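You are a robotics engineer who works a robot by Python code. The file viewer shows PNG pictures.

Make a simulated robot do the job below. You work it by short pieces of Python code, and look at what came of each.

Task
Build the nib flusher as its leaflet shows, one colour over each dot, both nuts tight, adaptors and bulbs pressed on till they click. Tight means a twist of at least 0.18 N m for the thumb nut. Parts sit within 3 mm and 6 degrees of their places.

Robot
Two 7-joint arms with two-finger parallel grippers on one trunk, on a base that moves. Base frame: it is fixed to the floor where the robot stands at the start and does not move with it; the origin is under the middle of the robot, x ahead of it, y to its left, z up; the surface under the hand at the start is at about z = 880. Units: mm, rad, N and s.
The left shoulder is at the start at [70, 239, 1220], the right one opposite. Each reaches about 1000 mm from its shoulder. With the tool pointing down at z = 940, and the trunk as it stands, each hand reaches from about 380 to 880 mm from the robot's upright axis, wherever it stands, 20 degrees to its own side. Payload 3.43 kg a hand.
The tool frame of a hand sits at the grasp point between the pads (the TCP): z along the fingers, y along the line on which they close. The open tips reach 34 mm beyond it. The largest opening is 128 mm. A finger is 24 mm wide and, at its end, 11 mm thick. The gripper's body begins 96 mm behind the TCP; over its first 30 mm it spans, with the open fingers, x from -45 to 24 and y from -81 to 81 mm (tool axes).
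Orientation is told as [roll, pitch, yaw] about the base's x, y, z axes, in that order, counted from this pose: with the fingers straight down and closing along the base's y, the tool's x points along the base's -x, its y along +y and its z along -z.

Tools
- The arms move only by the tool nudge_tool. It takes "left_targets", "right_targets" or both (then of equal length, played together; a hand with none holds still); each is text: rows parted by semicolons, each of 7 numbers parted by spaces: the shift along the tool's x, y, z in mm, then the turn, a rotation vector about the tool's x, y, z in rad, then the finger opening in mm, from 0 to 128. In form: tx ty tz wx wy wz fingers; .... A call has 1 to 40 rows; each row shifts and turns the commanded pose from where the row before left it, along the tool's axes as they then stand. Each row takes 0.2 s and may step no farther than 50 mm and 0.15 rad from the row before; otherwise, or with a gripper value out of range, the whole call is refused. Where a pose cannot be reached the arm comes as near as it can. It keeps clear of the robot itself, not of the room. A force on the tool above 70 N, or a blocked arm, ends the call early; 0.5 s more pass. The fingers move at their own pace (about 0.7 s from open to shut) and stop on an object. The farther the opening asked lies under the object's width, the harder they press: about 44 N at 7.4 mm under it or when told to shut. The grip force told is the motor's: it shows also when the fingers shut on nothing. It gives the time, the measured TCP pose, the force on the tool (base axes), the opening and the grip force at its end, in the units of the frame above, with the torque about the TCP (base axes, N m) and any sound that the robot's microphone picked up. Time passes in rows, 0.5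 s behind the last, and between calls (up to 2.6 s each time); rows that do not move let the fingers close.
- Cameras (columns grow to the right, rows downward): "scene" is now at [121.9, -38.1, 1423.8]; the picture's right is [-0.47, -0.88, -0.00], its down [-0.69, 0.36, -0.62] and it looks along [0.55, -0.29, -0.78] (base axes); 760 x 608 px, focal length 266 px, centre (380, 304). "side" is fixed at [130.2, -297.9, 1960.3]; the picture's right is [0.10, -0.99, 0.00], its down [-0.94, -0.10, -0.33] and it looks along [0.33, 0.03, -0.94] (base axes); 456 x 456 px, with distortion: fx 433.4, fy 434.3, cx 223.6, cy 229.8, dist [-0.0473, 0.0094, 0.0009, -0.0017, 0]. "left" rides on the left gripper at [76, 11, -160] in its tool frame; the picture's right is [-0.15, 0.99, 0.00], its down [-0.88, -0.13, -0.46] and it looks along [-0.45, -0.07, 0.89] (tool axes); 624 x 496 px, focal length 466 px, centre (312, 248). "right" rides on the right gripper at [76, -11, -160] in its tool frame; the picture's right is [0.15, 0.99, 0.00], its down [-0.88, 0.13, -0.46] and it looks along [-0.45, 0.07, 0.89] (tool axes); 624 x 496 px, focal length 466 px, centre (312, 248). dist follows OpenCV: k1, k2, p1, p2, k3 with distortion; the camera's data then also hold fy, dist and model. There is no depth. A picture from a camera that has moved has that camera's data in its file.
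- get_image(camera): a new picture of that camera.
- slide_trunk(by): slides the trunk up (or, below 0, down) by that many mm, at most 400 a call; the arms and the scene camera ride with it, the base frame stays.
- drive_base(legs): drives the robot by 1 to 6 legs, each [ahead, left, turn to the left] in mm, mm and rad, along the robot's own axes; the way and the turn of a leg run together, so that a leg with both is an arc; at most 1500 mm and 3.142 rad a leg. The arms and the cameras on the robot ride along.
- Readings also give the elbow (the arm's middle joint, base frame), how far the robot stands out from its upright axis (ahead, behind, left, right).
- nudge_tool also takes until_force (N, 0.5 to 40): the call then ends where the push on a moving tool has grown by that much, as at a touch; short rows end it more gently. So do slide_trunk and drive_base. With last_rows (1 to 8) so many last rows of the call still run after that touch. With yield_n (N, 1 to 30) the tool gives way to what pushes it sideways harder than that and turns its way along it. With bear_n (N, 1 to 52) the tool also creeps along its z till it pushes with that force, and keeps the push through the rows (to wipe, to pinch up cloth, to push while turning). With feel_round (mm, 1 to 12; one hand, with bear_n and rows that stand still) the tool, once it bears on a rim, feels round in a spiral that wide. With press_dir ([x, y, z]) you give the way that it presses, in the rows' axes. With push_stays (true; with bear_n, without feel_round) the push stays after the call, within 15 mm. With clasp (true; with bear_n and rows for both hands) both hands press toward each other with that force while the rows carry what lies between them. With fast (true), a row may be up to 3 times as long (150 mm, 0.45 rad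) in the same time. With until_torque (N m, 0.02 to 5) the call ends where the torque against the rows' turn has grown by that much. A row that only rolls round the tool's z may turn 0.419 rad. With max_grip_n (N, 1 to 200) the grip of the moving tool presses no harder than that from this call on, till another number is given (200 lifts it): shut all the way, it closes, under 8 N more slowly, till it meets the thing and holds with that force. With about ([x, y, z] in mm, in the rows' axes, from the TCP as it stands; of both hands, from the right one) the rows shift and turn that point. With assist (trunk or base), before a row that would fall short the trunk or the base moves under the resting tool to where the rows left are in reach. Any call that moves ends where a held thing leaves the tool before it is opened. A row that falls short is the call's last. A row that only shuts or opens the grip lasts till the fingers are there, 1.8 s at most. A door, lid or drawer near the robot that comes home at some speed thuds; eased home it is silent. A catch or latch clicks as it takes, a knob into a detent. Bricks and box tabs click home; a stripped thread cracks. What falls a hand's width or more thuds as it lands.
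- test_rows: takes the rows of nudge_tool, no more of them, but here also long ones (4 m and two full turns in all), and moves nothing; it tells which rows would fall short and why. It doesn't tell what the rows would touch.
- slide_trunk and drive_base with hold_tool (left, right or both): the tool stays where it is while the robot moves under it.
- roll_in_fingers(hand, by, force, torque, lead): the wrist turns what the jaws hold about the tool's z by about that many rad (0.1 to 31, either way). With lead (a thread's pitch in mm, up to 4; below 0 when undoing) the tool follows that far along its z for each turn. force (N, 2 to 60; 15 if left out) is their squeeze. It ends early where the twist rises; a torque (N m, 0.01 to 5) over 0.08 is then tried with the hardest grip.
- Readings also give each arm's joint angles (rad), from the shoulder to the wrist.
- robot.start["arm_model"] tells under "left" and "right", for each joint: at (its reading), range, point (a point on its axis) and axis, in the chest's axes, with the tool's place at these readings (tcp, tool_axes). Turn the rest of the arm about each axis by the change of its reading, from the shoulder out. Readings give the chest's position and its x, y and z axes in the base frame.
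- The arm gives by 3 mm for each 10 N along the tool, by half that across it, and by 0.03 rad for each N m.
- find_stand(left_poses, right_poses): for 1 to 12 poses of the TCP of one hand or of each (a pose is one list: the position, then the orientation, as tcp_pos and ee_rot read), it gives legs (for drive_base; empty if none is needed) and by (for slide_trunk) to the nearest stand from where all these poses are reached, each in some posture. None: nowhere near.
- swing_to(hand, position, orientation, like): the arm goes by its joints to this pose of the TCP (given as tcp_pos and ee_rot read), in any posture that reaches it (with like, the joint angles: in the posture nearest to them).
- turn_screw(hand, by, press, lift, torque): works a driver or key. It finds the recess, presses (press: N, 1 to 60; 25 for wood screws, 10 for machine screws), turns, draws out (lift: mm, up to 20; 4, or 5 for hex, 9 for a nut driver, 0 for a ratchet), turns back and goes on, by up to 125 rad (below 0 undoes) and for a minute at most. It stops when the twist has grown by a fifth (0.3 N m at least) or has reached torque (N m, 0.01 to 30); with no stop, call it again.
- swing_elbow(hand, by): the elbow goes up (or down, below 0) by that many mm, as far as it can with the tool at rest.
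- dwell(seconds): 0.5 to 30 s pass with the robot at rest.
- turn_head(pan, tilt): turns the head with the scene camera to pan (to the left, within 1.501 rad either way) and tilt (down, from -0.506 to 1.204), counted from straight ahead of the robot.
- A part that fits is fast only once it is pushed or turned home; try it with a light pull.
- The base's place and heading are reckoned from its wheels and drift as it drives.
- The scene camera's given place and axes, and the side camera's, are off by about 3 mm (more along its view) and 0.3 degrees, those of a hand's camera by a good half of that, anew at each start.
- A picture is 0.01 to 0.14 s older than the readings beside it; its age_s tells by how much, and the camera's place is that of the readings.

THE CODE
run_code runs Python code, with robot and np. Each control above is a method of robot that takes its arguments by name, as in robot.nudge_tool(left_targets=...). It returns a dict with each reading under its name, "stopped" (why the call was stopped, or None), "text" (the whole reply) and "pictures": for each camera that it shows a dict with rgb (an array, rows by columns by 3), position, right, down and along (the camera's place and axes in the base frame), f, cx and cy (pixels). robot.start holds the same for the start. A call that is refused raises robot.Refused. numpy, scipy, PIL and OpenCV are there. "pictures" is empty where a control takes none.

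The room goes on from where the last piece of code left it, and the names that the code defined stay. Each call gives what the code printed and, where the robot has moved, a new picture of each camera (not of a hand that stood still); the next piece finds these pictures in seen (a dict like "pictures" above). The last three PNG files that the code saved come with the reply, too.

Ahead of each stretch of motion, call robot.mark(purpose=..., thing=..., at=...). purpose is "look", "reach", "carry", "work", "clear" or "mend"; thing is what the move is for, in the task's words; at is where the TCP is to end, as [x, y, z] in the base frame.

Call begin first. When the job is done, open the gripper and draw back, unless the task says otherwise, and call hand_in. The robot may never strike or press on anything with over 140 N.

Request:
begin()

```text
The code runs in /workdir/runs/start0.
clock: 0.0
left_tcp_pos: [521.7, -44.5, 1209.5]
left_ee_rot: [0.003, 0.002, -0.001]
left_contact_force: [0.3, 0.4, -0.5]
left_torque: [0.0, -0.01, 0.02]
left_finger_gap: 128.2
left_finger_force: 0.0
left_joint angles: [1.74, 0.129, -1.159, 1.639, 1.784, -1.984, 1.59]
left_elbow: [488.1, 264.4, 1304.8]
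right_tcp_pos: [367.4, -433.5, 1230.2]
right_ee_rot: [0.001, 0.002, 0.0]
right_contact_force: [0.5, -0.5, 0.3]
right_torque: [0.02, 0.02, -0.02]
right_finger_gap: 128.2
right_finger_force: 0.0
right_joint angles: [2.396, 1.349, -1.71, 2.149, -1.025, 2.012, -2.231]
right_elbow: [158.6, -649.4, 1309.6]
trunk travel left (down, up): [-700.0, 240.0]
robot x, y, heading: [-4.1, -0.2, 0.003]
stands out: [586.0, 299.0, 333.0, 728.0]
chest position: [4.4, -2.3, 1220.5]
chest axes: [[1.0, 0.0, -0.0034], [0.0, 1.0, 0.002], [0.0034, -0.002, 1.0]]
head pan, tilt: [-0.485, 0.895]
at 0 s; pictures: scene, right, left, side
```

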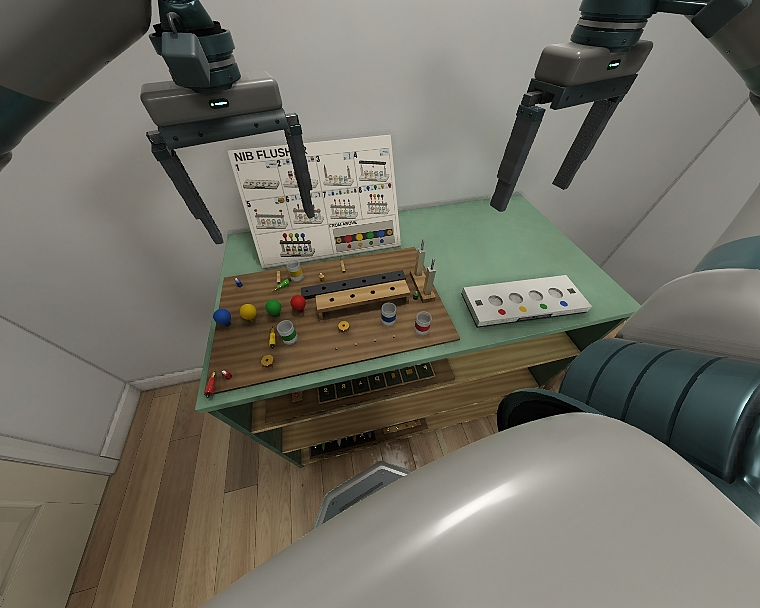

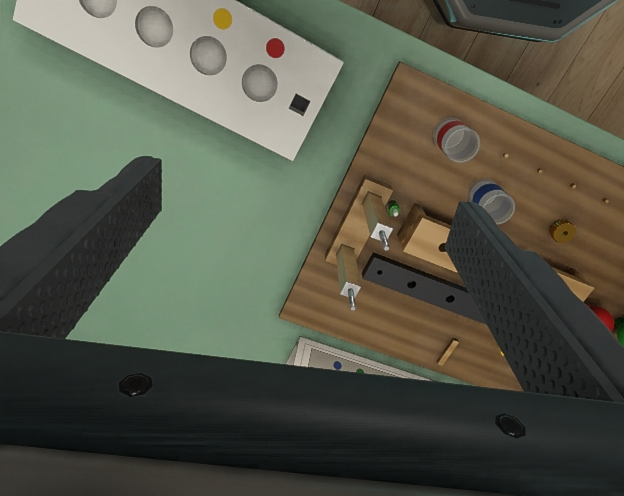

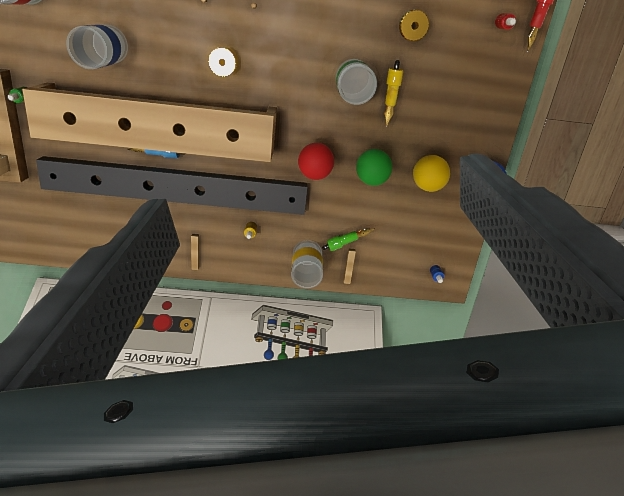

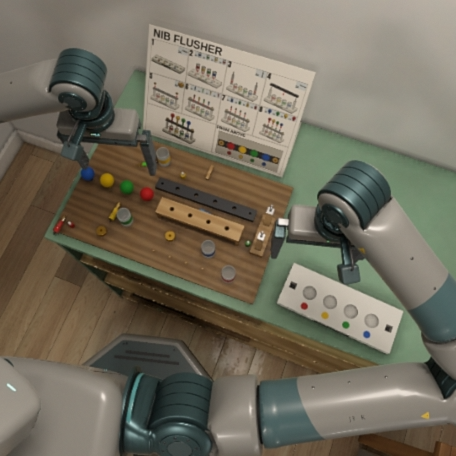

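```python
from PIL import Image
import cv2, json
print(robot.start.keys())
P0=robot.start['pictures']
for k,v in P0.items():
    print(k,{a:(b if a!='rgb' else b.shape) for a,b in v.items()})
def crop(p,box,s,name):
    im=Image.fromarray(np.asarray(p['rgb'] if isinstance(p,dict) else p).astype(np.uint8)).crop(box)
    im=im.resize((int(im.width*s),int(im.height*s)),Image.LANCZOS); im.save(name); return im
crop(P0['scene'],(220,125,410,275),6,'a.png')
crop(P0['side'],(135,15,325,185),6,'b.png')
crop(P0['scene'],(190,230,470,410),4,'c.png')
print(json.dumps(robot.start['arm_model'],default=lambda o:np.asarray(o).tolist()))
```

```text
dict_keys(['stopped', 'text', 'clock', 'left_tcp_pos', 'left_ee_rot', 'left_contact_force', 'left_torque', 'left_finger_gap', 'left_finger_force', 'left_joint angles', 'left_elbow', 'right_tcp_pos', 'right_ee_rot', 'right_contact_force', 'right_torque', 'right_finger_gap', 'right_finger_force', 'right_joint angles', 'right_elbow', 'trunk travel left (down, up)', 'robot x, y, heading', 'stands out', 'chest position', 'chest axes', 'head pan, tilt', 'pictures', 'arm_model'])
scene {'position': array([ 121.9,  -38.1, 1423.8]), 'right': array([-4.661e-01, -8.847e-01, -1.000e-04]), 'down': array([-0.6926,  0.365 , -0.6221]), 'along': array([ 0.5505, -0.2899, -0.7829]), 'f': 266.5, 'cx': 380.0, 'cy': 304.0, 'age_s': 0.024, 'rgb': (608, 760, 3)}
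right {'position': array([ 292.2, -447.2, 1390.5]), 'right': array([-0.1455,  0.9894,  0.0017]), 'down': array([0.8814, 0.1289, 0.4546]), 'along': array([ 0.4495,  0.0675, -0.8908]), 'f': 465.6, 'cx': 312.0, 'cy': 248.0, 'age_s': 0.041, 'rgb': (496, 624, 3)}
left {'position': array([ 447.5,  -32.5, 1369.4]), 'right': array([1.462e-01, 9.893e-01, 4.000e-04]), 'down': array([ 0.8819, -0.1305,  0.453 ]), 'along': array([ 0.4482, -0.0659, -0.8915]), 'f': 465.6, 'cx': 312.0, 'cy': 248.0, 'age_s': 0.025, 'rgb': (496, 624, 3)}
side {'position': array([ 130.2, -297.9, 1960.3]), 'right': array([ 0.1023, -0.9948,  0.    ]), 'down': array([-0.938 , -0.0964, -0.3328]), 'along': array([ 0.3311,  0.034 , -0.943 ]), 'f': 433.4, 'cx': 223.6, 'cy': 229.8, 'fy': 434.3, 'dist': array([-0.0473,  0.0094,  0.0009, -0.0017,  0.    ]), 'model': 'radial', 'age_s': 0.022, 'rgb': (456, 456, 3)}
{"left": {"at": [1.74079, 0.12881, -1.15855, 1.63939, 1.78425, -1.98392, 1.59034], "range": [[-1.15192, 2.96706], [-0.40143, 2.56563], [-2.56563, 2.56563], [0.03491, 2.51327], [-2.86234, 2.86234], [-2.00713, 2.00713], [-3.00197, 3.00197]], "point": [[65.8, 165.7, 0.3], [65.8, 241.8, 0.1], [191.4, 258.4, 22.1], [485.9, 267.4, 86.9], [515.6, 171.0, 136.9], [511.0, -38.3, 229.4], [511.2, -38.5, 174.4]], "axis": [[0.0, -1.0, 0.002], [-0.1725, 0.0019, 0.985], [-0.9769, -0.1288, -0.1708], [0.2087, -0.3992, -0.8928], [0.0203, 0.9145, -0.4041], [-0.9998, 0.0198, -0.0053], [-0.0053, 0.003, 1.0]], "slides": [false, false, false, false, false, false, false], "tcp": [512.2, -39.0, -6.6], "tool_axes": [[-1.0, 0.0003, -0.0053], [0.0003, 1.0, -0.003], [0.0053, -0.003, -1.0]]}, "right": {"at": [2.39634, 1.34949, -1.71007, 2.14798, -1.02486, 2.01219, -2.23071], "range": [[-1.15192, 2.96706], [-0.40143, 2.56563], [-2.56563,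 2.56563], [0.03491, 2.51327], [-2.86234, 2.86234], [-2.00713, 2.00713], [-3.00197, 3.00197]], "point": [[65.8, -160.9, 0.9], [65.8, -237.1, 1.1], [84.9, -362.4, 22.1], [154.0, -647.7, 91.4], [231.0, -593.5, 153.0], [357.3, -429.8, 251.1], [357.6, -429.9, 196.1]], "axis": [[0.0, -1.0, 0.002], [0.7373, -0.0013, -0.6756], [0.1482, -0.9753, 0.1637], [-0.6386, 0.032, 0.7689], [0.5519, 0.7153, 0.4286], [-0.7899, 0.6132, -0.0063], [0.0059, -0.0027, -1.0]], "slides": [false, false, false, false, false, false, false], "tcp": [358.7, -430.4, 15.1], "tool_axes": [[-1.0, 0.0002, -0.0059], [0.0002, 1.0, -0.0027], [0.0059, -0.0027, -1.0]]}}
at 0 s; pictures: a.png, b.png, c.png
```

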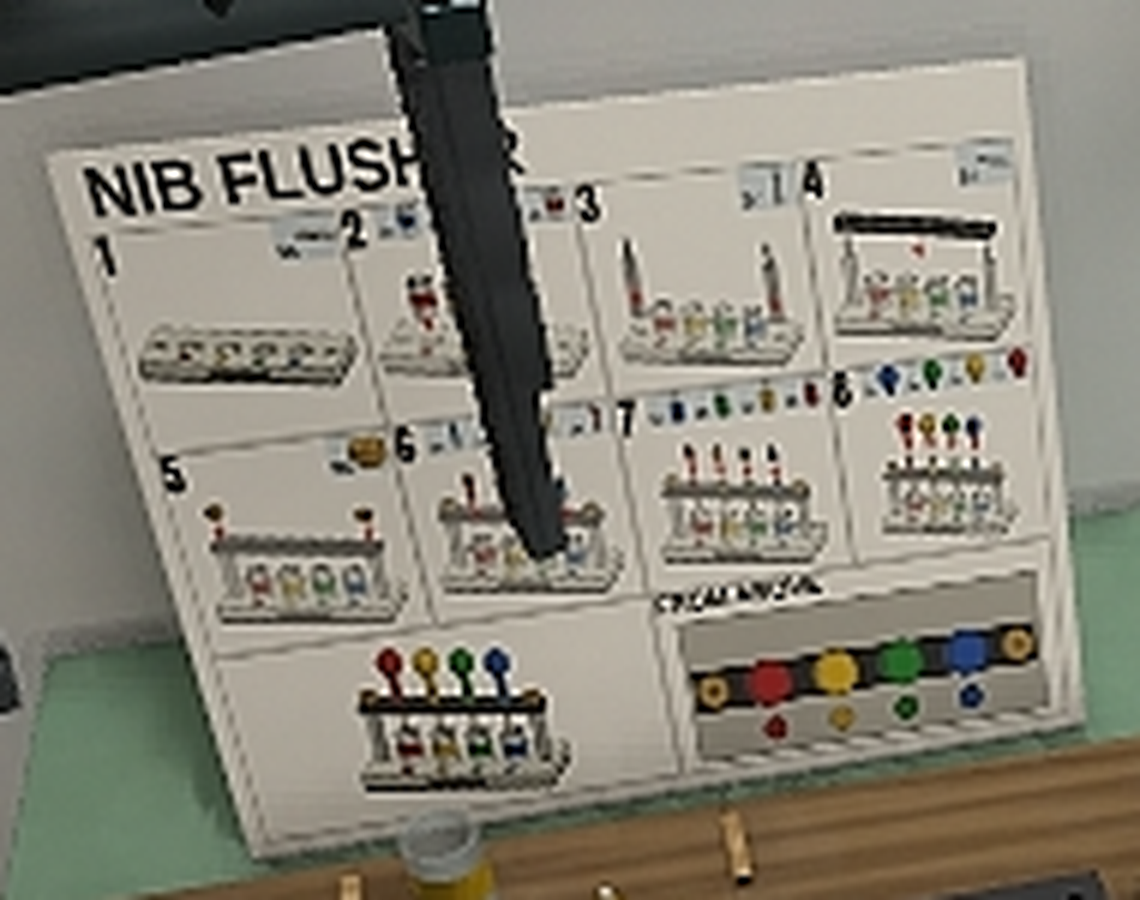

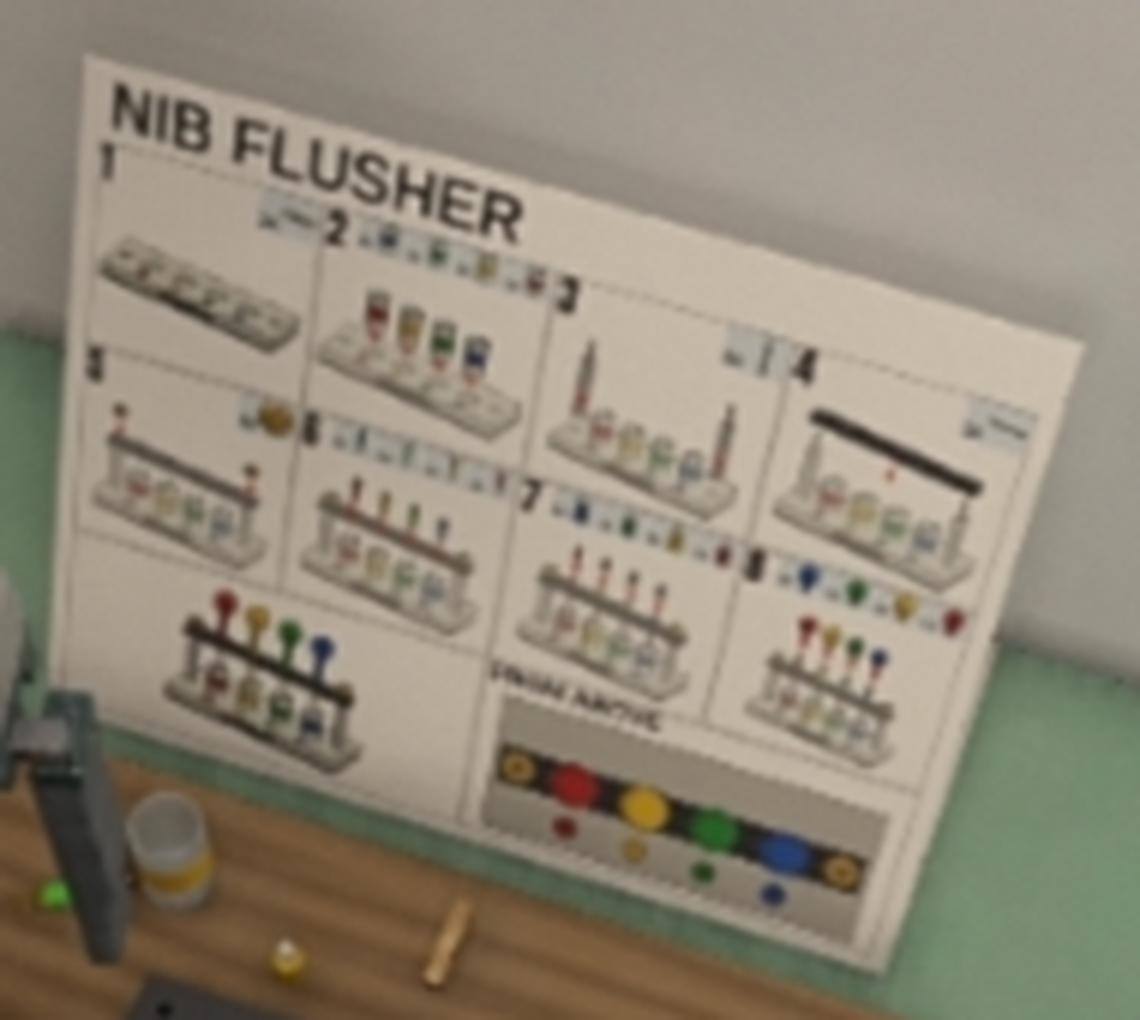

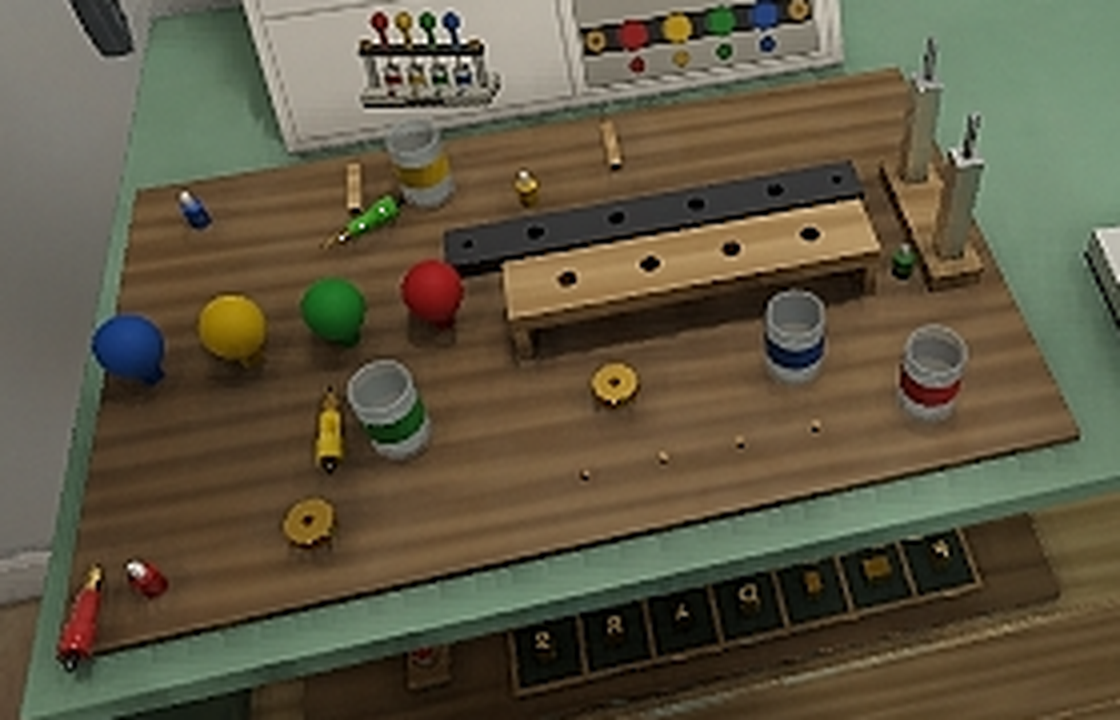

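```python
crop(P0['left'],(0,0,320,300),4,'a.png')
crop(P0['left'],(280,0,600,300),4,'b.png')
crop(P0['right'],(300,60,624,400),4,'c.png')
```

```text
at 0 s; pictures: a.png, b.png, c.png
```

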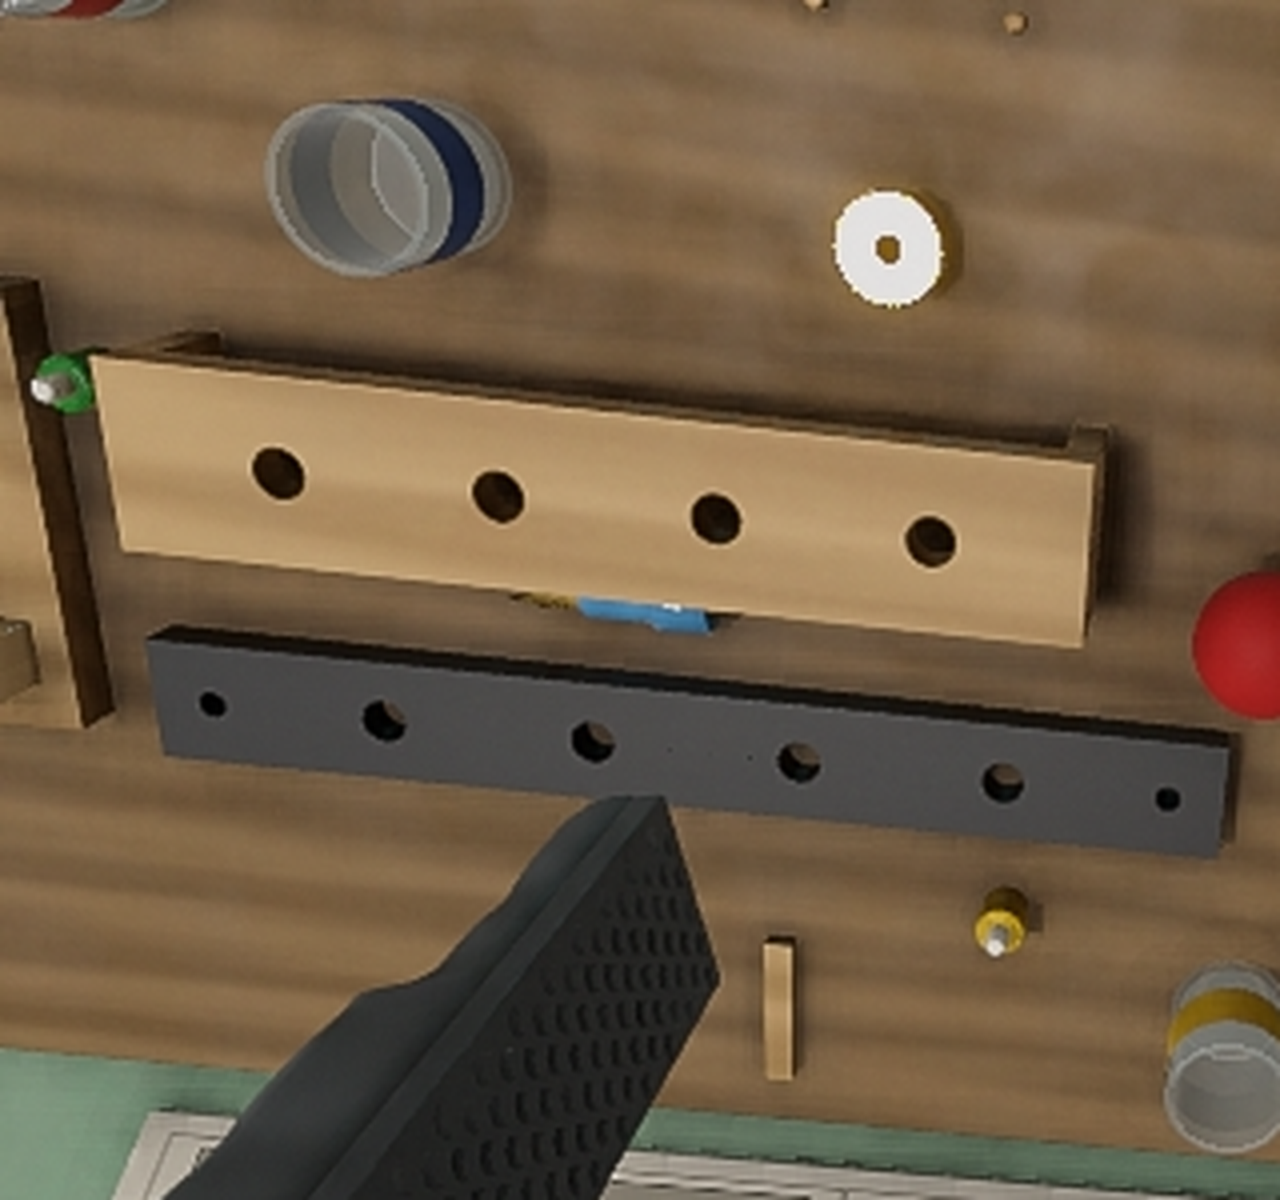

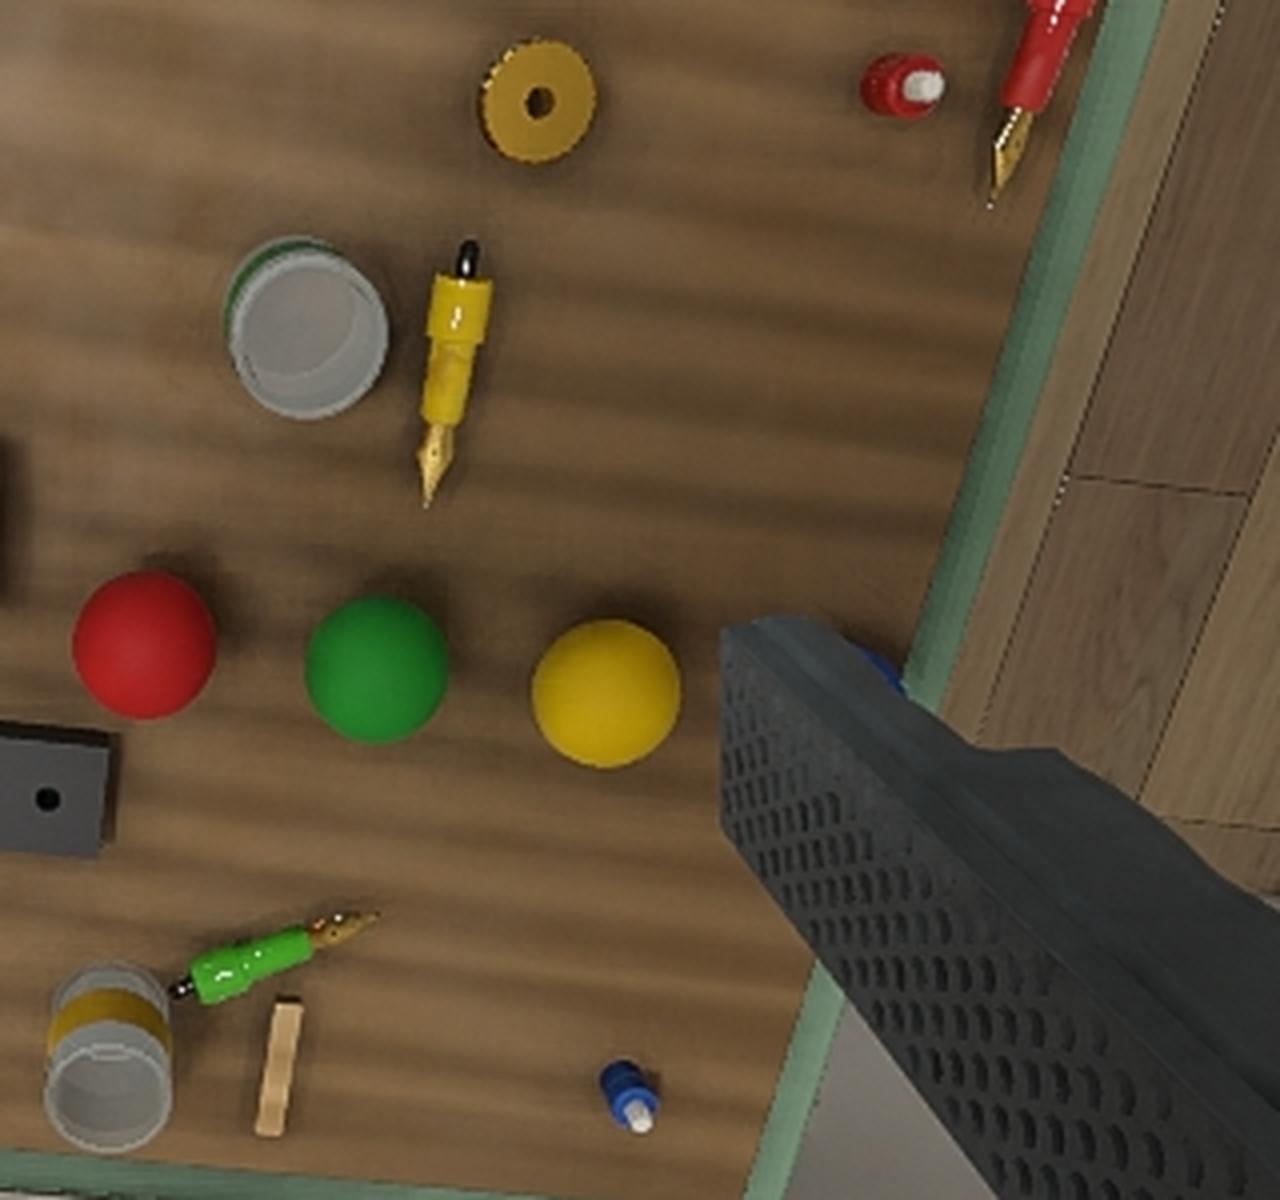

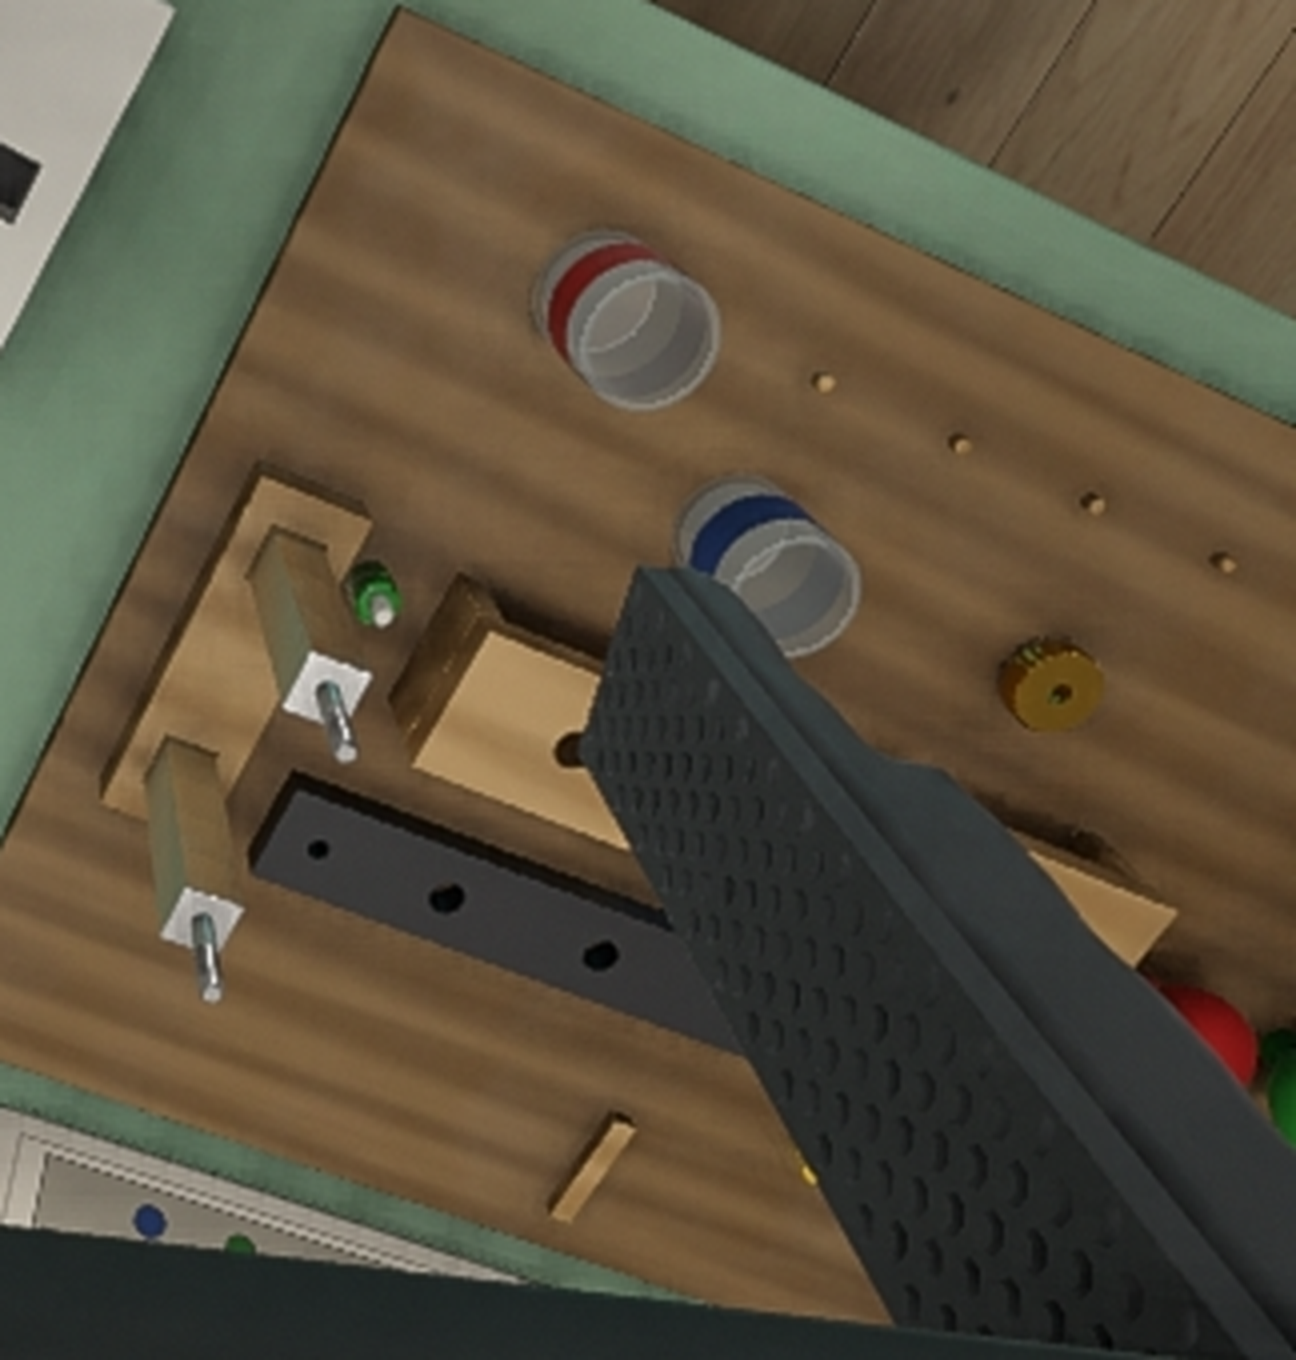

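```python
from scipy.spatial.transform import Rotation as Rot
from scipy.optimize import least_squares
np.set_printoptions(precision=2,suppress=True,linewidth=160)
def camR(p):
    M=np.array([p['right'],p['down'],p['along']],float)
    U,S,Vt=np.linalg.svd(M); return U@Vt
def proj(p,X):
    X=np.asarray(X,float); c=(X-np.asarray(p['position']))@camR(p).T
    x=c[...,0]/c[...,2]; y=c[...,1]/c[...,2]
    if 'dist' in p:
        k1,k2,p1,p2,k3=p['dist']; r2=x*x+y*y; k=1+k1*r2+k2*r2*r2+k3*r2**3
        x,y=x*k+2*p1*x*y+p2*(r2+2*x*x), y*k+p1*(r2+2*y*y)+2*p2*x*y
    return np.stack([p['f']*x+p['cx'],p.get('fy',p['f'])*y+p['cy']],-1)
def ray(p,uv):
    x=(uv[0]-p['cx'])/p['f']; y=(uv[1]-p['cy'])/p.get('fy',p['f'])
    if 'dist' in p:
        x,y=cv2.undistortPoints(np.array([[[x,y]]],float),np.eye(3),np.array(p['dist'],float))[0,0]
    d=np.array([x,y,1.])@camR(p); return np.asarray(p['position'],float),d/np.linalg.norm(d)
def onz(p,uv,z):
    o,d=ray(p,uv); return o+d*(z-o[2])/d[2]
def tri(*obs):
    A=np.zeros((3,3));b=np.zeros(3)
    for p,uv in obs:
        o,d=ray(p,uv); M=np.eye(3)-np.outer(d,d); A+=M;b+=M@o
    X=np.linalg.solve(A,b)
    return X,[np.round(proj(p,X)-np.array(uv),1).tolist() for p,uv in obs]
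# pixel convention here: continuous coordinates, pixel i spans i..i+1
def ortho(p,z,xr,yr,s=2,name=None,grid=50):
    xs=np.arange(xr[1],xr[0],-1/s); ys=np.arange(yr[1],yr[0],-1/s)
    X,Y=np.meshgrid(xs,ys,indexing='ij')
    uv=proj(p,np.stack([X,Y,np.full_like(X,z)],-1))-0.5
    im=cv2.remap(np.asarray(p['rgb']).astype(np.uint8),uv[...,0].astype(np.float32),uv[...,1].astype(np.float32),cv2.INTER_CUBIC)
    im=np.ascontiguousarray(im)
    if grid:
        ov=im.copy()
        for x in range(int(np.ceil(xr[0]/grid)*grid),int(xr[1])+1,grid):
            r=int(round((xr[1]-x)*s)); cv2.line(ov,(0,r),(im.shape[1],r),(0,255,255),1); cv2.putText(im,str(x),(2,r-2),0,0.45,(0,255,255),1)
        for y in range(int(np.ceil(yr[0]/grid)*grid),int(yr[1])+1,grid):
            c=int(round((yr[1]-y)*s)); cv2.line(ov,(c,0),(c,im.shape[0]),(0,255,255),1); cv2.putText(im,str(y),(c+2,12),0,0.45,(0,255,255),1)
        im=cv2.addWeighted(im,0.7,ov,0.3,0)
    if name: Image.fromarray(im).save(name)
    return im
def zoom(p,box,s,name=None,pts=None,step=10):
    im=Image.fromarray(np.asarray(p['rgb']).astype(np.uint8)).crop(box)
    im=np.array(im.resize((int(im.width*s),int(im.height*s)),Image.BICUBIC))
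    if step:
        for u in range(int(np.ceil(box[0]/step)*step),box[2],step):
            c=int((u-box[0])*s); cv2.line(im,(c,0),(c,8),(0,255,255),1); cv2.putText(im,str(u),(c+2,20),0,0.38,(0,255,255),1)
        for v in range(int(np.ceil(box[1]/step)*step),box[3],step):
            c=int((v-box[1])*s); cv2.line(im,(0,c),(8,c),(0,255,255),1); cv2.putText(im,str(v),(10,c+4),0,0.38,(0,255,255),1)
    if pts is not None:
        for uv in proj(p,np.array(pts,float).reshape(-1,3)):
            cv2.circle(im,(int(round(((uv[0]-box[0])*s-0.5)*16)),int(round(((uv[1]-box[1])*s-0.5)*16))),20,(255,0,255),-1,cv2.LINE_AA,4)
    if name: Image.fromarray(im).save(name)
    return im
L0,R0,S0,D0=P0['left'],P0['right'],P0['scene'],P0['side']
def Lc(x,y): return (x/4,y/4)
def Lb(x,y): return (280+x/4,y/4)
def Rc(x,y): return (300+x/4,60+y/4)
def Sc(x,y): return (190+x/4,230+y/4)
print('bridge end hole',tri((L0,Lc(212,704)),(R0,Rc(318,849)),(S0,Sc(836,180))))
print('bridge h1',tri((L0,Lc(384,720)),(R0,Rc(447,898)),(S0,Sc(774,190))))
print('bridge h2',tri((L0,Lc(593,741)),(R0,Rc(601,956)),(S0,Sc(696,204))))
print('bridge end hole L',tri((L0,Lc(1167,798)),(S0,Sc(467,243))))
print('rack h1',tri((L0,Lc(278,472)),(S0,Sc(810,234))))
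print('rack corner',tri((L0,Lc(122,550)),(R0,Rc(413,765)),(S0,Sc(864,200))))
print('rack corner2',tri((L0,Lc(1094,463)),(R0,Rc(1177,912)),(S0,Sc(508,320))))
print('nut1',tri((L0,Lc(888,248)),(R0,Rc(1061,693)),(S0,Sc(615,382))))
print('nut2',tri((L0,Lb(539,102)),(S0,Sc(308,520))))
print('green adaptor tip',tri((L0,Lc(43,390)),(R0,Rc(382,617)),(S0,Sc(905,248))))
print('peg',tri((L0,Lc(1015,22)),(R0,Rc(1226,563)),(S0,Sc(585,474))))
print('post1 tip',tri((R0,Rc(346,752)),(S0,Sc(974,117))))
print('post2 tip',tri((R0,Rc(212,993)),(S0,Sc(931,41))))
print('post1 top',tri((R0,Rc(328,688)),(S0,Sc(966,156))))
print('post2 top',tri((R0,Rc(202,921)),(S0,Sc(926,81))))
print('board corner',tri((R0,Rc(399,6)),(S0,Sc(1079,436))))
print('blue cup rim',tri((L0,Lc(357,188)),(R0,Rc(785,595)),(S0,Sc(795,315))))
print('red cup rim',tri((R0,Rc(643,335)),(S0,Sc(935,351))))
print('green cup rim',tri((L0,Lb(308,335)),(S0,Sc(381,389))))
print('yellow cup rim',tri((L0,Lb(108,1097)),(S0,Sc(412,137))))
for n,a,b in [('red',(145,645),(432,291)),('green',(377,669),(333,309)),('yellow',(606,693),(232,327))]:
    print(n,'bulb',tri((L0,Lb(*a)),(S0,Sc(*b))))
ortho(D0,884,(150,800),(-750,200),1.4,'a.png')
ortho(S0,884,(150,800),(-750,200),1.4,'b.png')
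crop(R0,(0,0,360,180),4,'c.png')
```

```text
bridge end hole (array([ 559.55, -325.  ,  898.74]), [[-1.0, -0.6], [-0.8, -1.4], [-0.9, -0.4]])
bridge h1 (array([ 570.46, -282.08,  899.24]), [[-1.4, -0.3], [-0.7, -1.4], [-1.0, -0.4]])
bridge h2 (array([ 584.04, -229.32,  899.16]), [[-1.3, -0.4], [-0.8, -1.6], [-1.1, -0.5]])
bridge end hole L (array([625.33, -82.42, 892.68]), [[-1.3, 0.3], [-0.5, 0.2]])
rack h1 (array([ 502.89, -273.05,  922.84]), [[-1.6, 0.5], [-0.4, 0.4]])
rack corner (array([ 512.  , -313.28,  929.21]), [[-2.7, -1.6], [-1.7, -2.1], [-1.9, -0.6]])
rack corner2 (array([526.94, -81.27, 928.38]), [[-1.2, -0.7], [-1.2, -2.2], [-1.4, -0.9]])
nut1 (array([ 475.86, -123.54,  900.47]), [[-1.8, -1.1], [-1.3, -1.7], [-1.6, -0.6]])
nut2 (array([472.85,  58.08, 892.15]), [[-2.1, 0.3], [-0.9, 0.3]])
green adaptor tip (array([ 476.89, -326.39,  911.  ]), [[-1.2, -0.8], [-1.0, -1.8], [-1.1, -0.6]])
peg (array([433.66, -85.72, 889.53]), [[-1.8, -1.4], [-1.5, -1.9], [-1.8, -0.8]])
post1 tip (array([ 467.35, -354.  , 1018.75]), [[-0.5, -2.9], [-0.8, -0.9]])
post2 tip (array([ 536.33, -371.3 , 1017.43]), [[-0.4, -2.6], [-0.6, -0.9]])
post1 top (array([ 466.48, -353.99,  988.49]), [[-0.4, -2.0], [-0.6, -0.6]])
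post2 top (array([ 535.42, -371.56,  986.88]), [[-0.4, -2.3], [-0.6, -0.8]])
board corner (array([ 322.86, -352.74,  885.95]), [[-0.3, -2.0], [-0.7, -0.5]])
blue cup rim (array([ 446.35, -228.13,  934.01]), [[-2.6, 0.2], [-0.6, -1.9], [-1.4, -0.2]])
red cup rim (array([ 384.64, -286.  ,  937.97]), [[-0.2, -1.5], [-0.5, -0.4]])
green cup rim (array([511.08,  -2.61, 927.14]), [[-2.2, 0.3], [-0.9, 0.3]])
yellow cup rim (array([700.51, -76.6 , 928.19]), [[-1.2, 0.3], [-0.5, 0.2]])
red bulb (array([582.15, -49.38, 908.79]), [[-1.5, 0.3], [-0.6, 0.2]])
green bulb (array([596.97,   8.3 , 908.65]), [[-1.4, 0.2], [-0.6, 0.2]])
yellow bulb (array([611.73,  65.7 , 908.8 ]), [[-1.6, 0.1], [-0.7, 0.1]])
at 0 s; pictures: a.png, b.png, c.png
```

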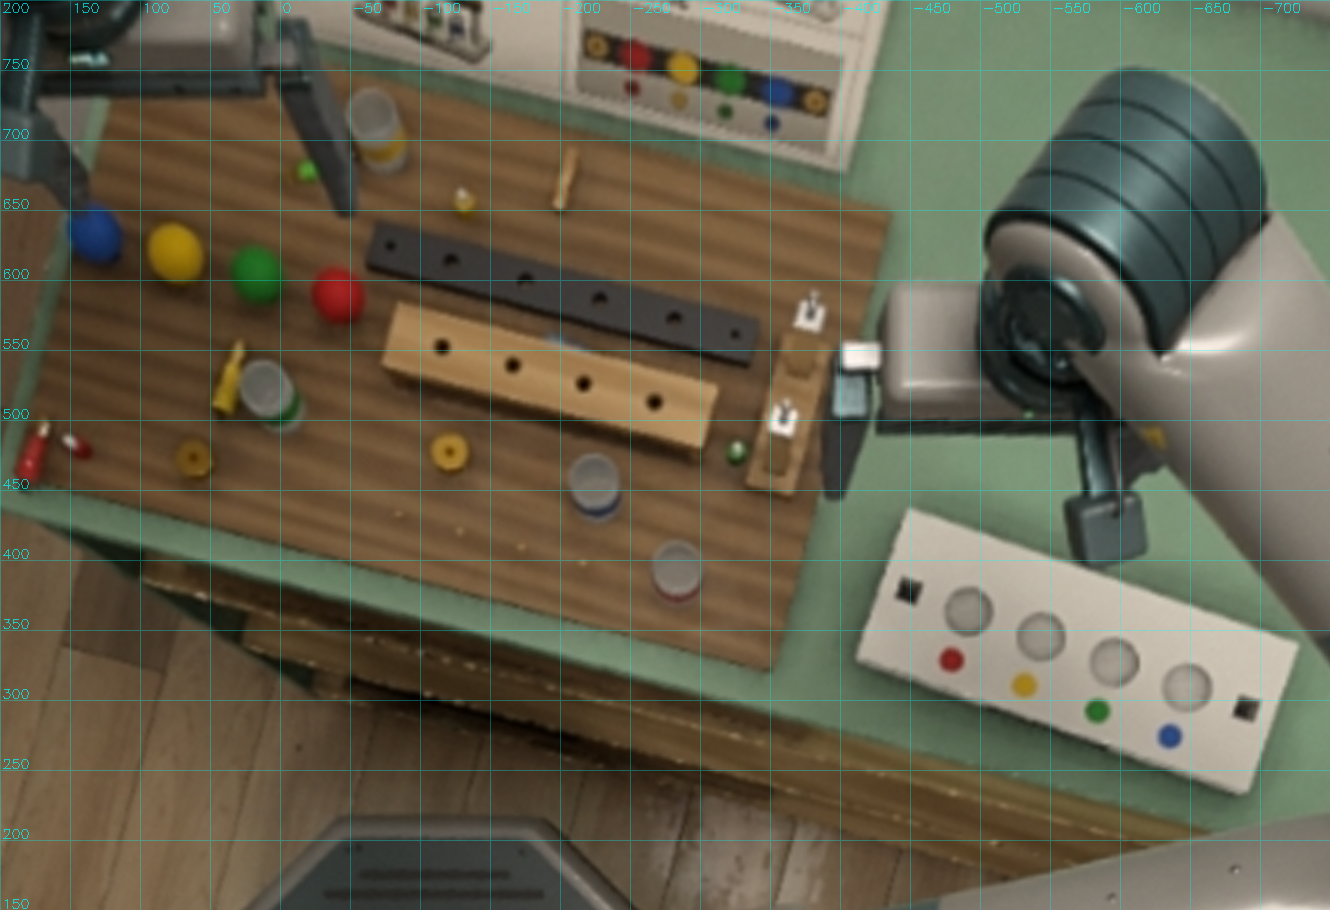

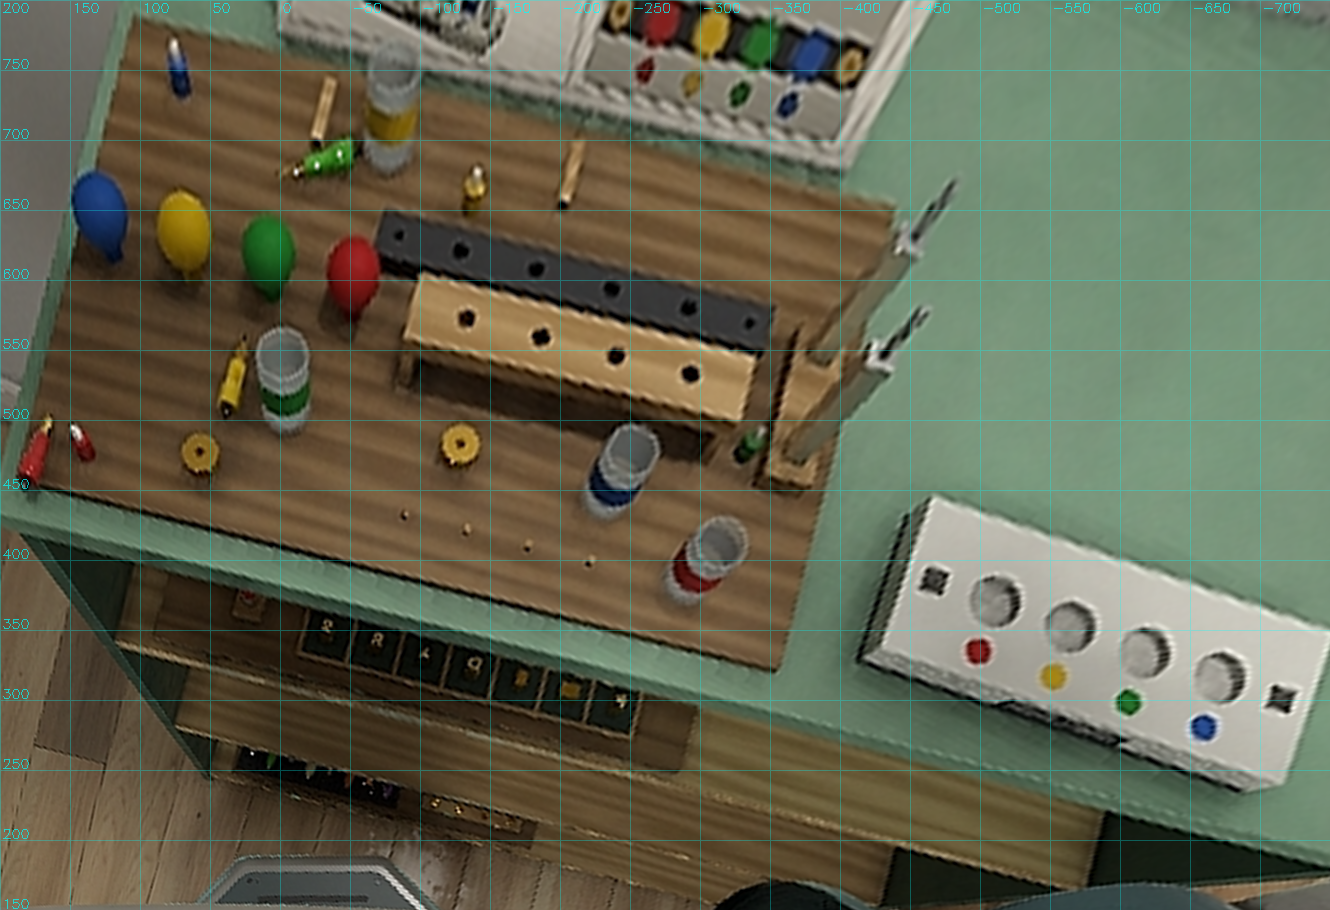

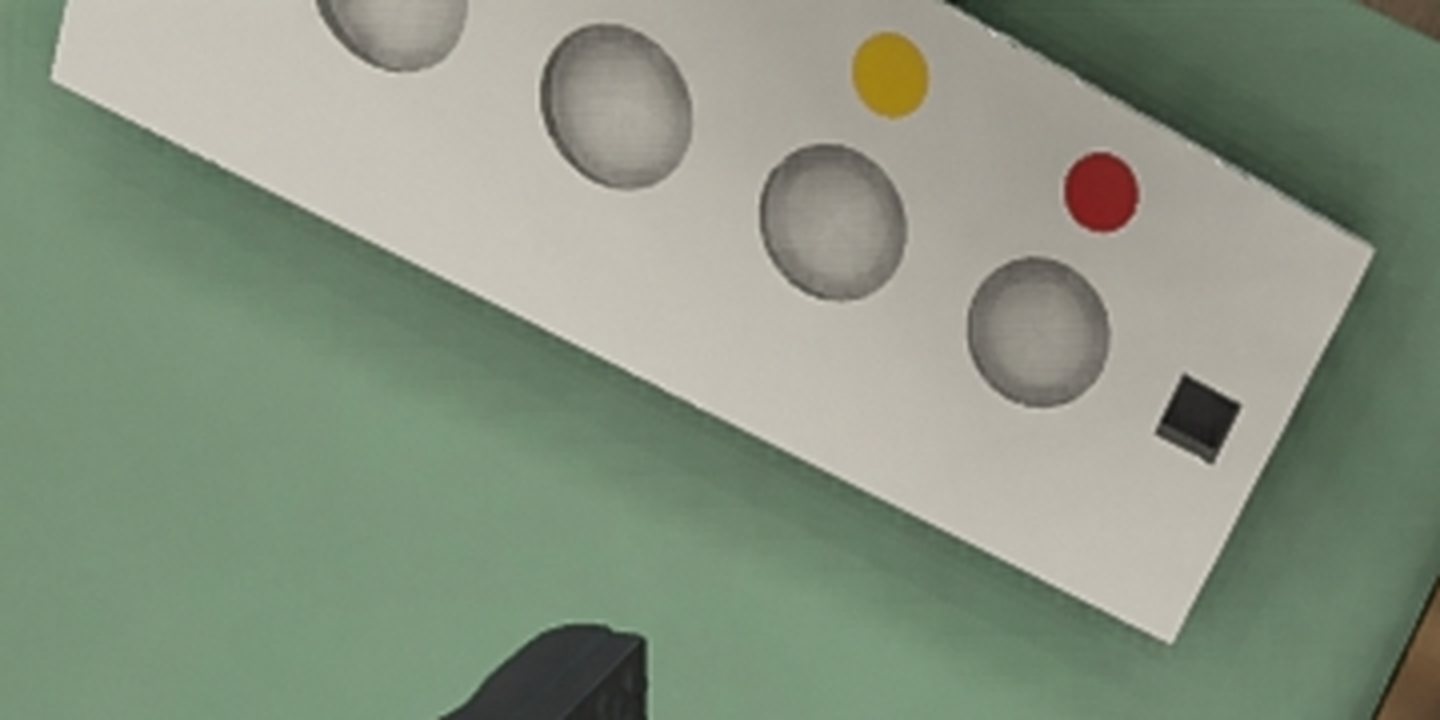

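```python
RZ0=np.diag([-1.,1,-1])
def Rof(rpy): return Rot.from_euler('xyz',rpy).as_matrix()@RZ0
def rpyof(R): return Rot.from_matrix(R@RZ0).as_euler('xyz')
def Ryaw(deg): return Rof([0,0,np.radians(deg)])
ST={'last':robot.start}
def pose(h='right',r=None):
    r=r or ST['last']; return np.array(r[h+'_tcp_pos'],float),Rof(r[h+'_ee_rot'])
for h in ('left','right'):
    p,R=pose(h); c=P0[h]
    print(h,(c['position']-p)@R, camR(c)@R)
r=robot.get_image(camera='right'); print(r.keys()); print(r['text'])
def avg(cam,n=6):
    ps=[robot.get_image(camera=cam)['pictures'][cam] for i in range(n)]
    p=dict(ps[-1]); p['rgb']=np.mean([np.asarray(q['rgb'],float) for q in ps],0).round().astype(np.uint8); return p
L0=avg('left');R0=avg('right');S0=avg('scene');D0=avg('side')
print(L0['position'],R0['position'],S0['position'])
def P6(p,yaw): return [float(v) for v in p]+[0,0,float(np.radians(yaw))]
for n,p in dict(redcup=(385,-286,950),yelcup=(700,-76,950),bluead=(733,72,925),redad=(478,142,925),bluebulb=(626,123,930),sockR=(378,-445,1020),sockB=(293,-682,1020),well=(362,-487,960)).items():
    for yaw in (-19,71):
        try:
            r=robot.find_stand(right_poses=[P6(p,yaw)]); print(n,yaw,r['text'][:200])
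        except Exception as e: print(n,e)
```

```text
left [  74.53   12.4  -159.71] [[-0.15  0.99  0.  ]
 [-0.88 -0.13 -0.46]
 [-0.45 -0.07  0.89]]
right [  75.52  -13.54 -160.16] [[ 0.15  0.99 -0.  ]
 [-0.88  0.13 -0.46]
 [-0.45  0.07  0.89]]
dict_keys(['stopped', 'text', 'taken', 'pictures'])
taken
[ 447.5  -32.5 1369.4] [ 292.2 -447.2 1390.5] [ 121.9  -38.1 1423.8]
redcup -19 legs: []
by: 0.0
redcup 71 legs: []
by: 0.0
yelcup -19 legs: [[0.0, 0.0, 0.262]]
by: 0.0
yelcup 71 legs: [[0.0, 0.0, 0.262]]
by: 0.0
bluead -19 legs: [[75.0, 150.0, 0.0]]
by: 0.0
bluead 71 legs: [[75.0, 150.0, 0.0]]
by: 0.0
redad -19 legs: []
by: 0.0
redad 71 legs: []
by: 0.0
bluebulb -19 legs: [[0.0, 0.0, 0.262]]
by: 0.0
bluebulb 71 legs: [[0.0, 0.0, 0.262]]
by: 0.0
sockR -19 legs: []
by: 0.0
sockR 71 legs: []
by: 0.0
sockB -19 legs: []
by: 0.0
sockB 71 legs: []
by: 0.0
well -19 legs: []
by: 0.0
well 71 legs: []
by: 0.0
at 0 s; pictures: scene, side
```

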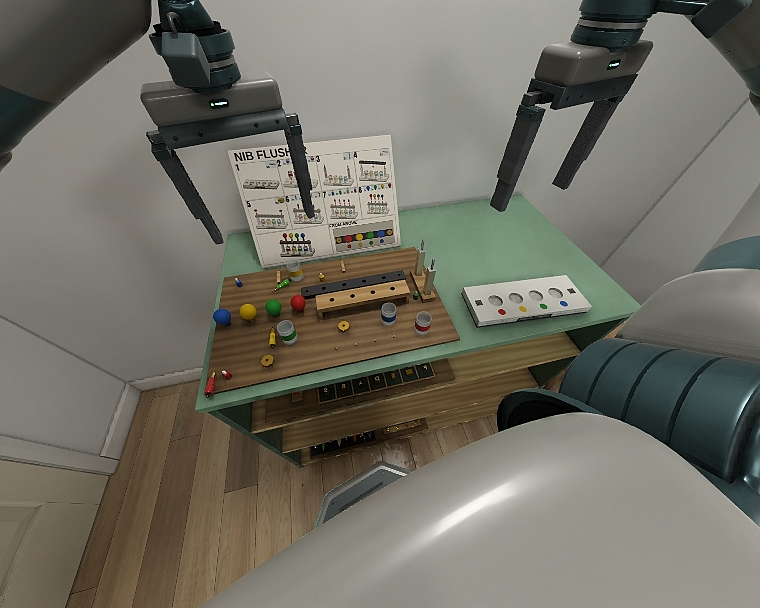

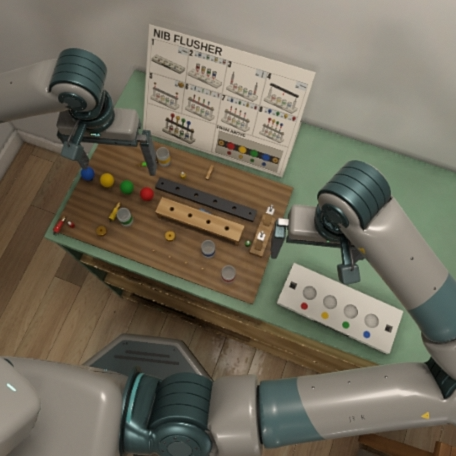

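```python
AM=robot.start['arm_model']
def fk(h,q,r=None,full=False):
    r=r or ST['last']; m=AM[h]
    Rm=np.eye(3); t=np.zeros(3); pts=[];axs=[]
    for i in range(7):
        a=np.array(m['axis'][i]); a=a/np.linalg.norm(a); p=np.array(m['point'][i])
        pts.append(Rm@p+t); axs.append(Rm@a)
        Ri=Rot.from_rotvec(a*(q[i]-m['at'][i])).as_matrix()
        t=Rm@(p-Ri@p)+t; Rm=Rm@Ri
    C=np.array(r['chest axes']).T; c=np.array(r['chest position'])
    P=C@(Rm@np.array(m['tcp'])+t)+c; R=C@Rm@np.array(m['tool_axes']).T
    if full: return P,R,np.array(pts)@C.T+c,np.array(axs)@C.T
    return P,R
for h in ('left','right'):
    print(fk(h,robot.start[h+'_joint angles'],full=True)[:3],pose(h))
def rows_between(p0,R0_,poses,grips):
    out=[]
    for (p,R),g in zip(poses,grips):
        d=R0_.T@(p-p0); w=Rot.from_matrix(R0_.T@R).as_rotvec()
        out.append('%.3f %.3f %.3f %.5f %.5f %.5f %.2f'%(*d,*w,g)); p0,R0_=p,R
    return '; '.join(out)
def test(poses,h='right',g=60):
    p0,R0_=pose(h)
    r=robot.test_rows(**{h+'_targets':rows_between(p0,R0_,[(np.array(p,float),R) for p,R in poses],[g]*len(poses))}); return r['text']
print(test([((450,-300,1020),Ryaw(-19)),((700,-76,1020),Ryaw(-19)),((700,-76,950),Ryaw(-19))]))
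print(test([((450,-300,1020),Ryaw(-19)),((733,72,980),Ryaw(19)),((733,72,925),Ryaw(19))]))
print(test([((450,-300,1020),Ryaw(-19)),((478,142,980),Ryaw(19)),((478,142,925),Ryaw(19))]))
```

```text
(array([ 516.79,  -41.15, 1211.61]), array([[-1., -0.,  0.],
       [-0.,  1., -0.],
       [-0., -0., -1.]]), array([[  70.2 ,  163.4 , 1220.91],
       [  70.2 ,  239.5 , 1220.86],
       [ 195.89,  256.08, 1242.37],
       [ 490.66,  265.  , 1305.94],
       [ 520.64,  168.5 , 1355.58],
       [ 516.57,  -41.01, 1447.61],
       [ 516.55,  -41.08, 1392.61]])) (array([ 521.7,  -44.5, 1209.5]), array([[-1.,  0., -0.],
       [ 0.,  1.,  0.],
       [ 0.,  0., -1.]]))
(array([ 363.1 , -432.5 , 1233.36]), array([[-1., -0.,  0.],
       [-0.,  1., -0.],
       [-0., -0., -1.]]), array([[  70.2 , -163.2 , 1220.85],
       [  70.2 , -239.4 , 1220.9 ],
       [  89.42, -364.73, 1241.63],
       [ 158.88, -650.12, 1310.2 ],
       [ 236.04, -595.9 , 1371.57],
       [ 362.52, -432.15, 1469.37],
       [ 362.63, -432.19, 1414.36]])) (array([ 367.4, -433.5, 1230.2]), array([[-1.,  0., -0.],
       [ 0.,  1.,  0.],
       [ 0.,  0., -1.]]))
every row is in reach
right hand would fall short: row 2, 3 (row 2: the arm would meet the other arm; short by 295.0 mm and 0.419 rad; another posture of the arm reaches the last pose; with assist the robot looks for a place from which the rows are in reach)
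right hand would fall short: row 2, 3 (row 2: the arm would meet the other arm; short by 242.0 mm and 0.367 rad; another posture of the arm reaches the last pose; with assist the robot looks for a place from which the rows are in reach)
at 0 s; pictures: scene, side
```

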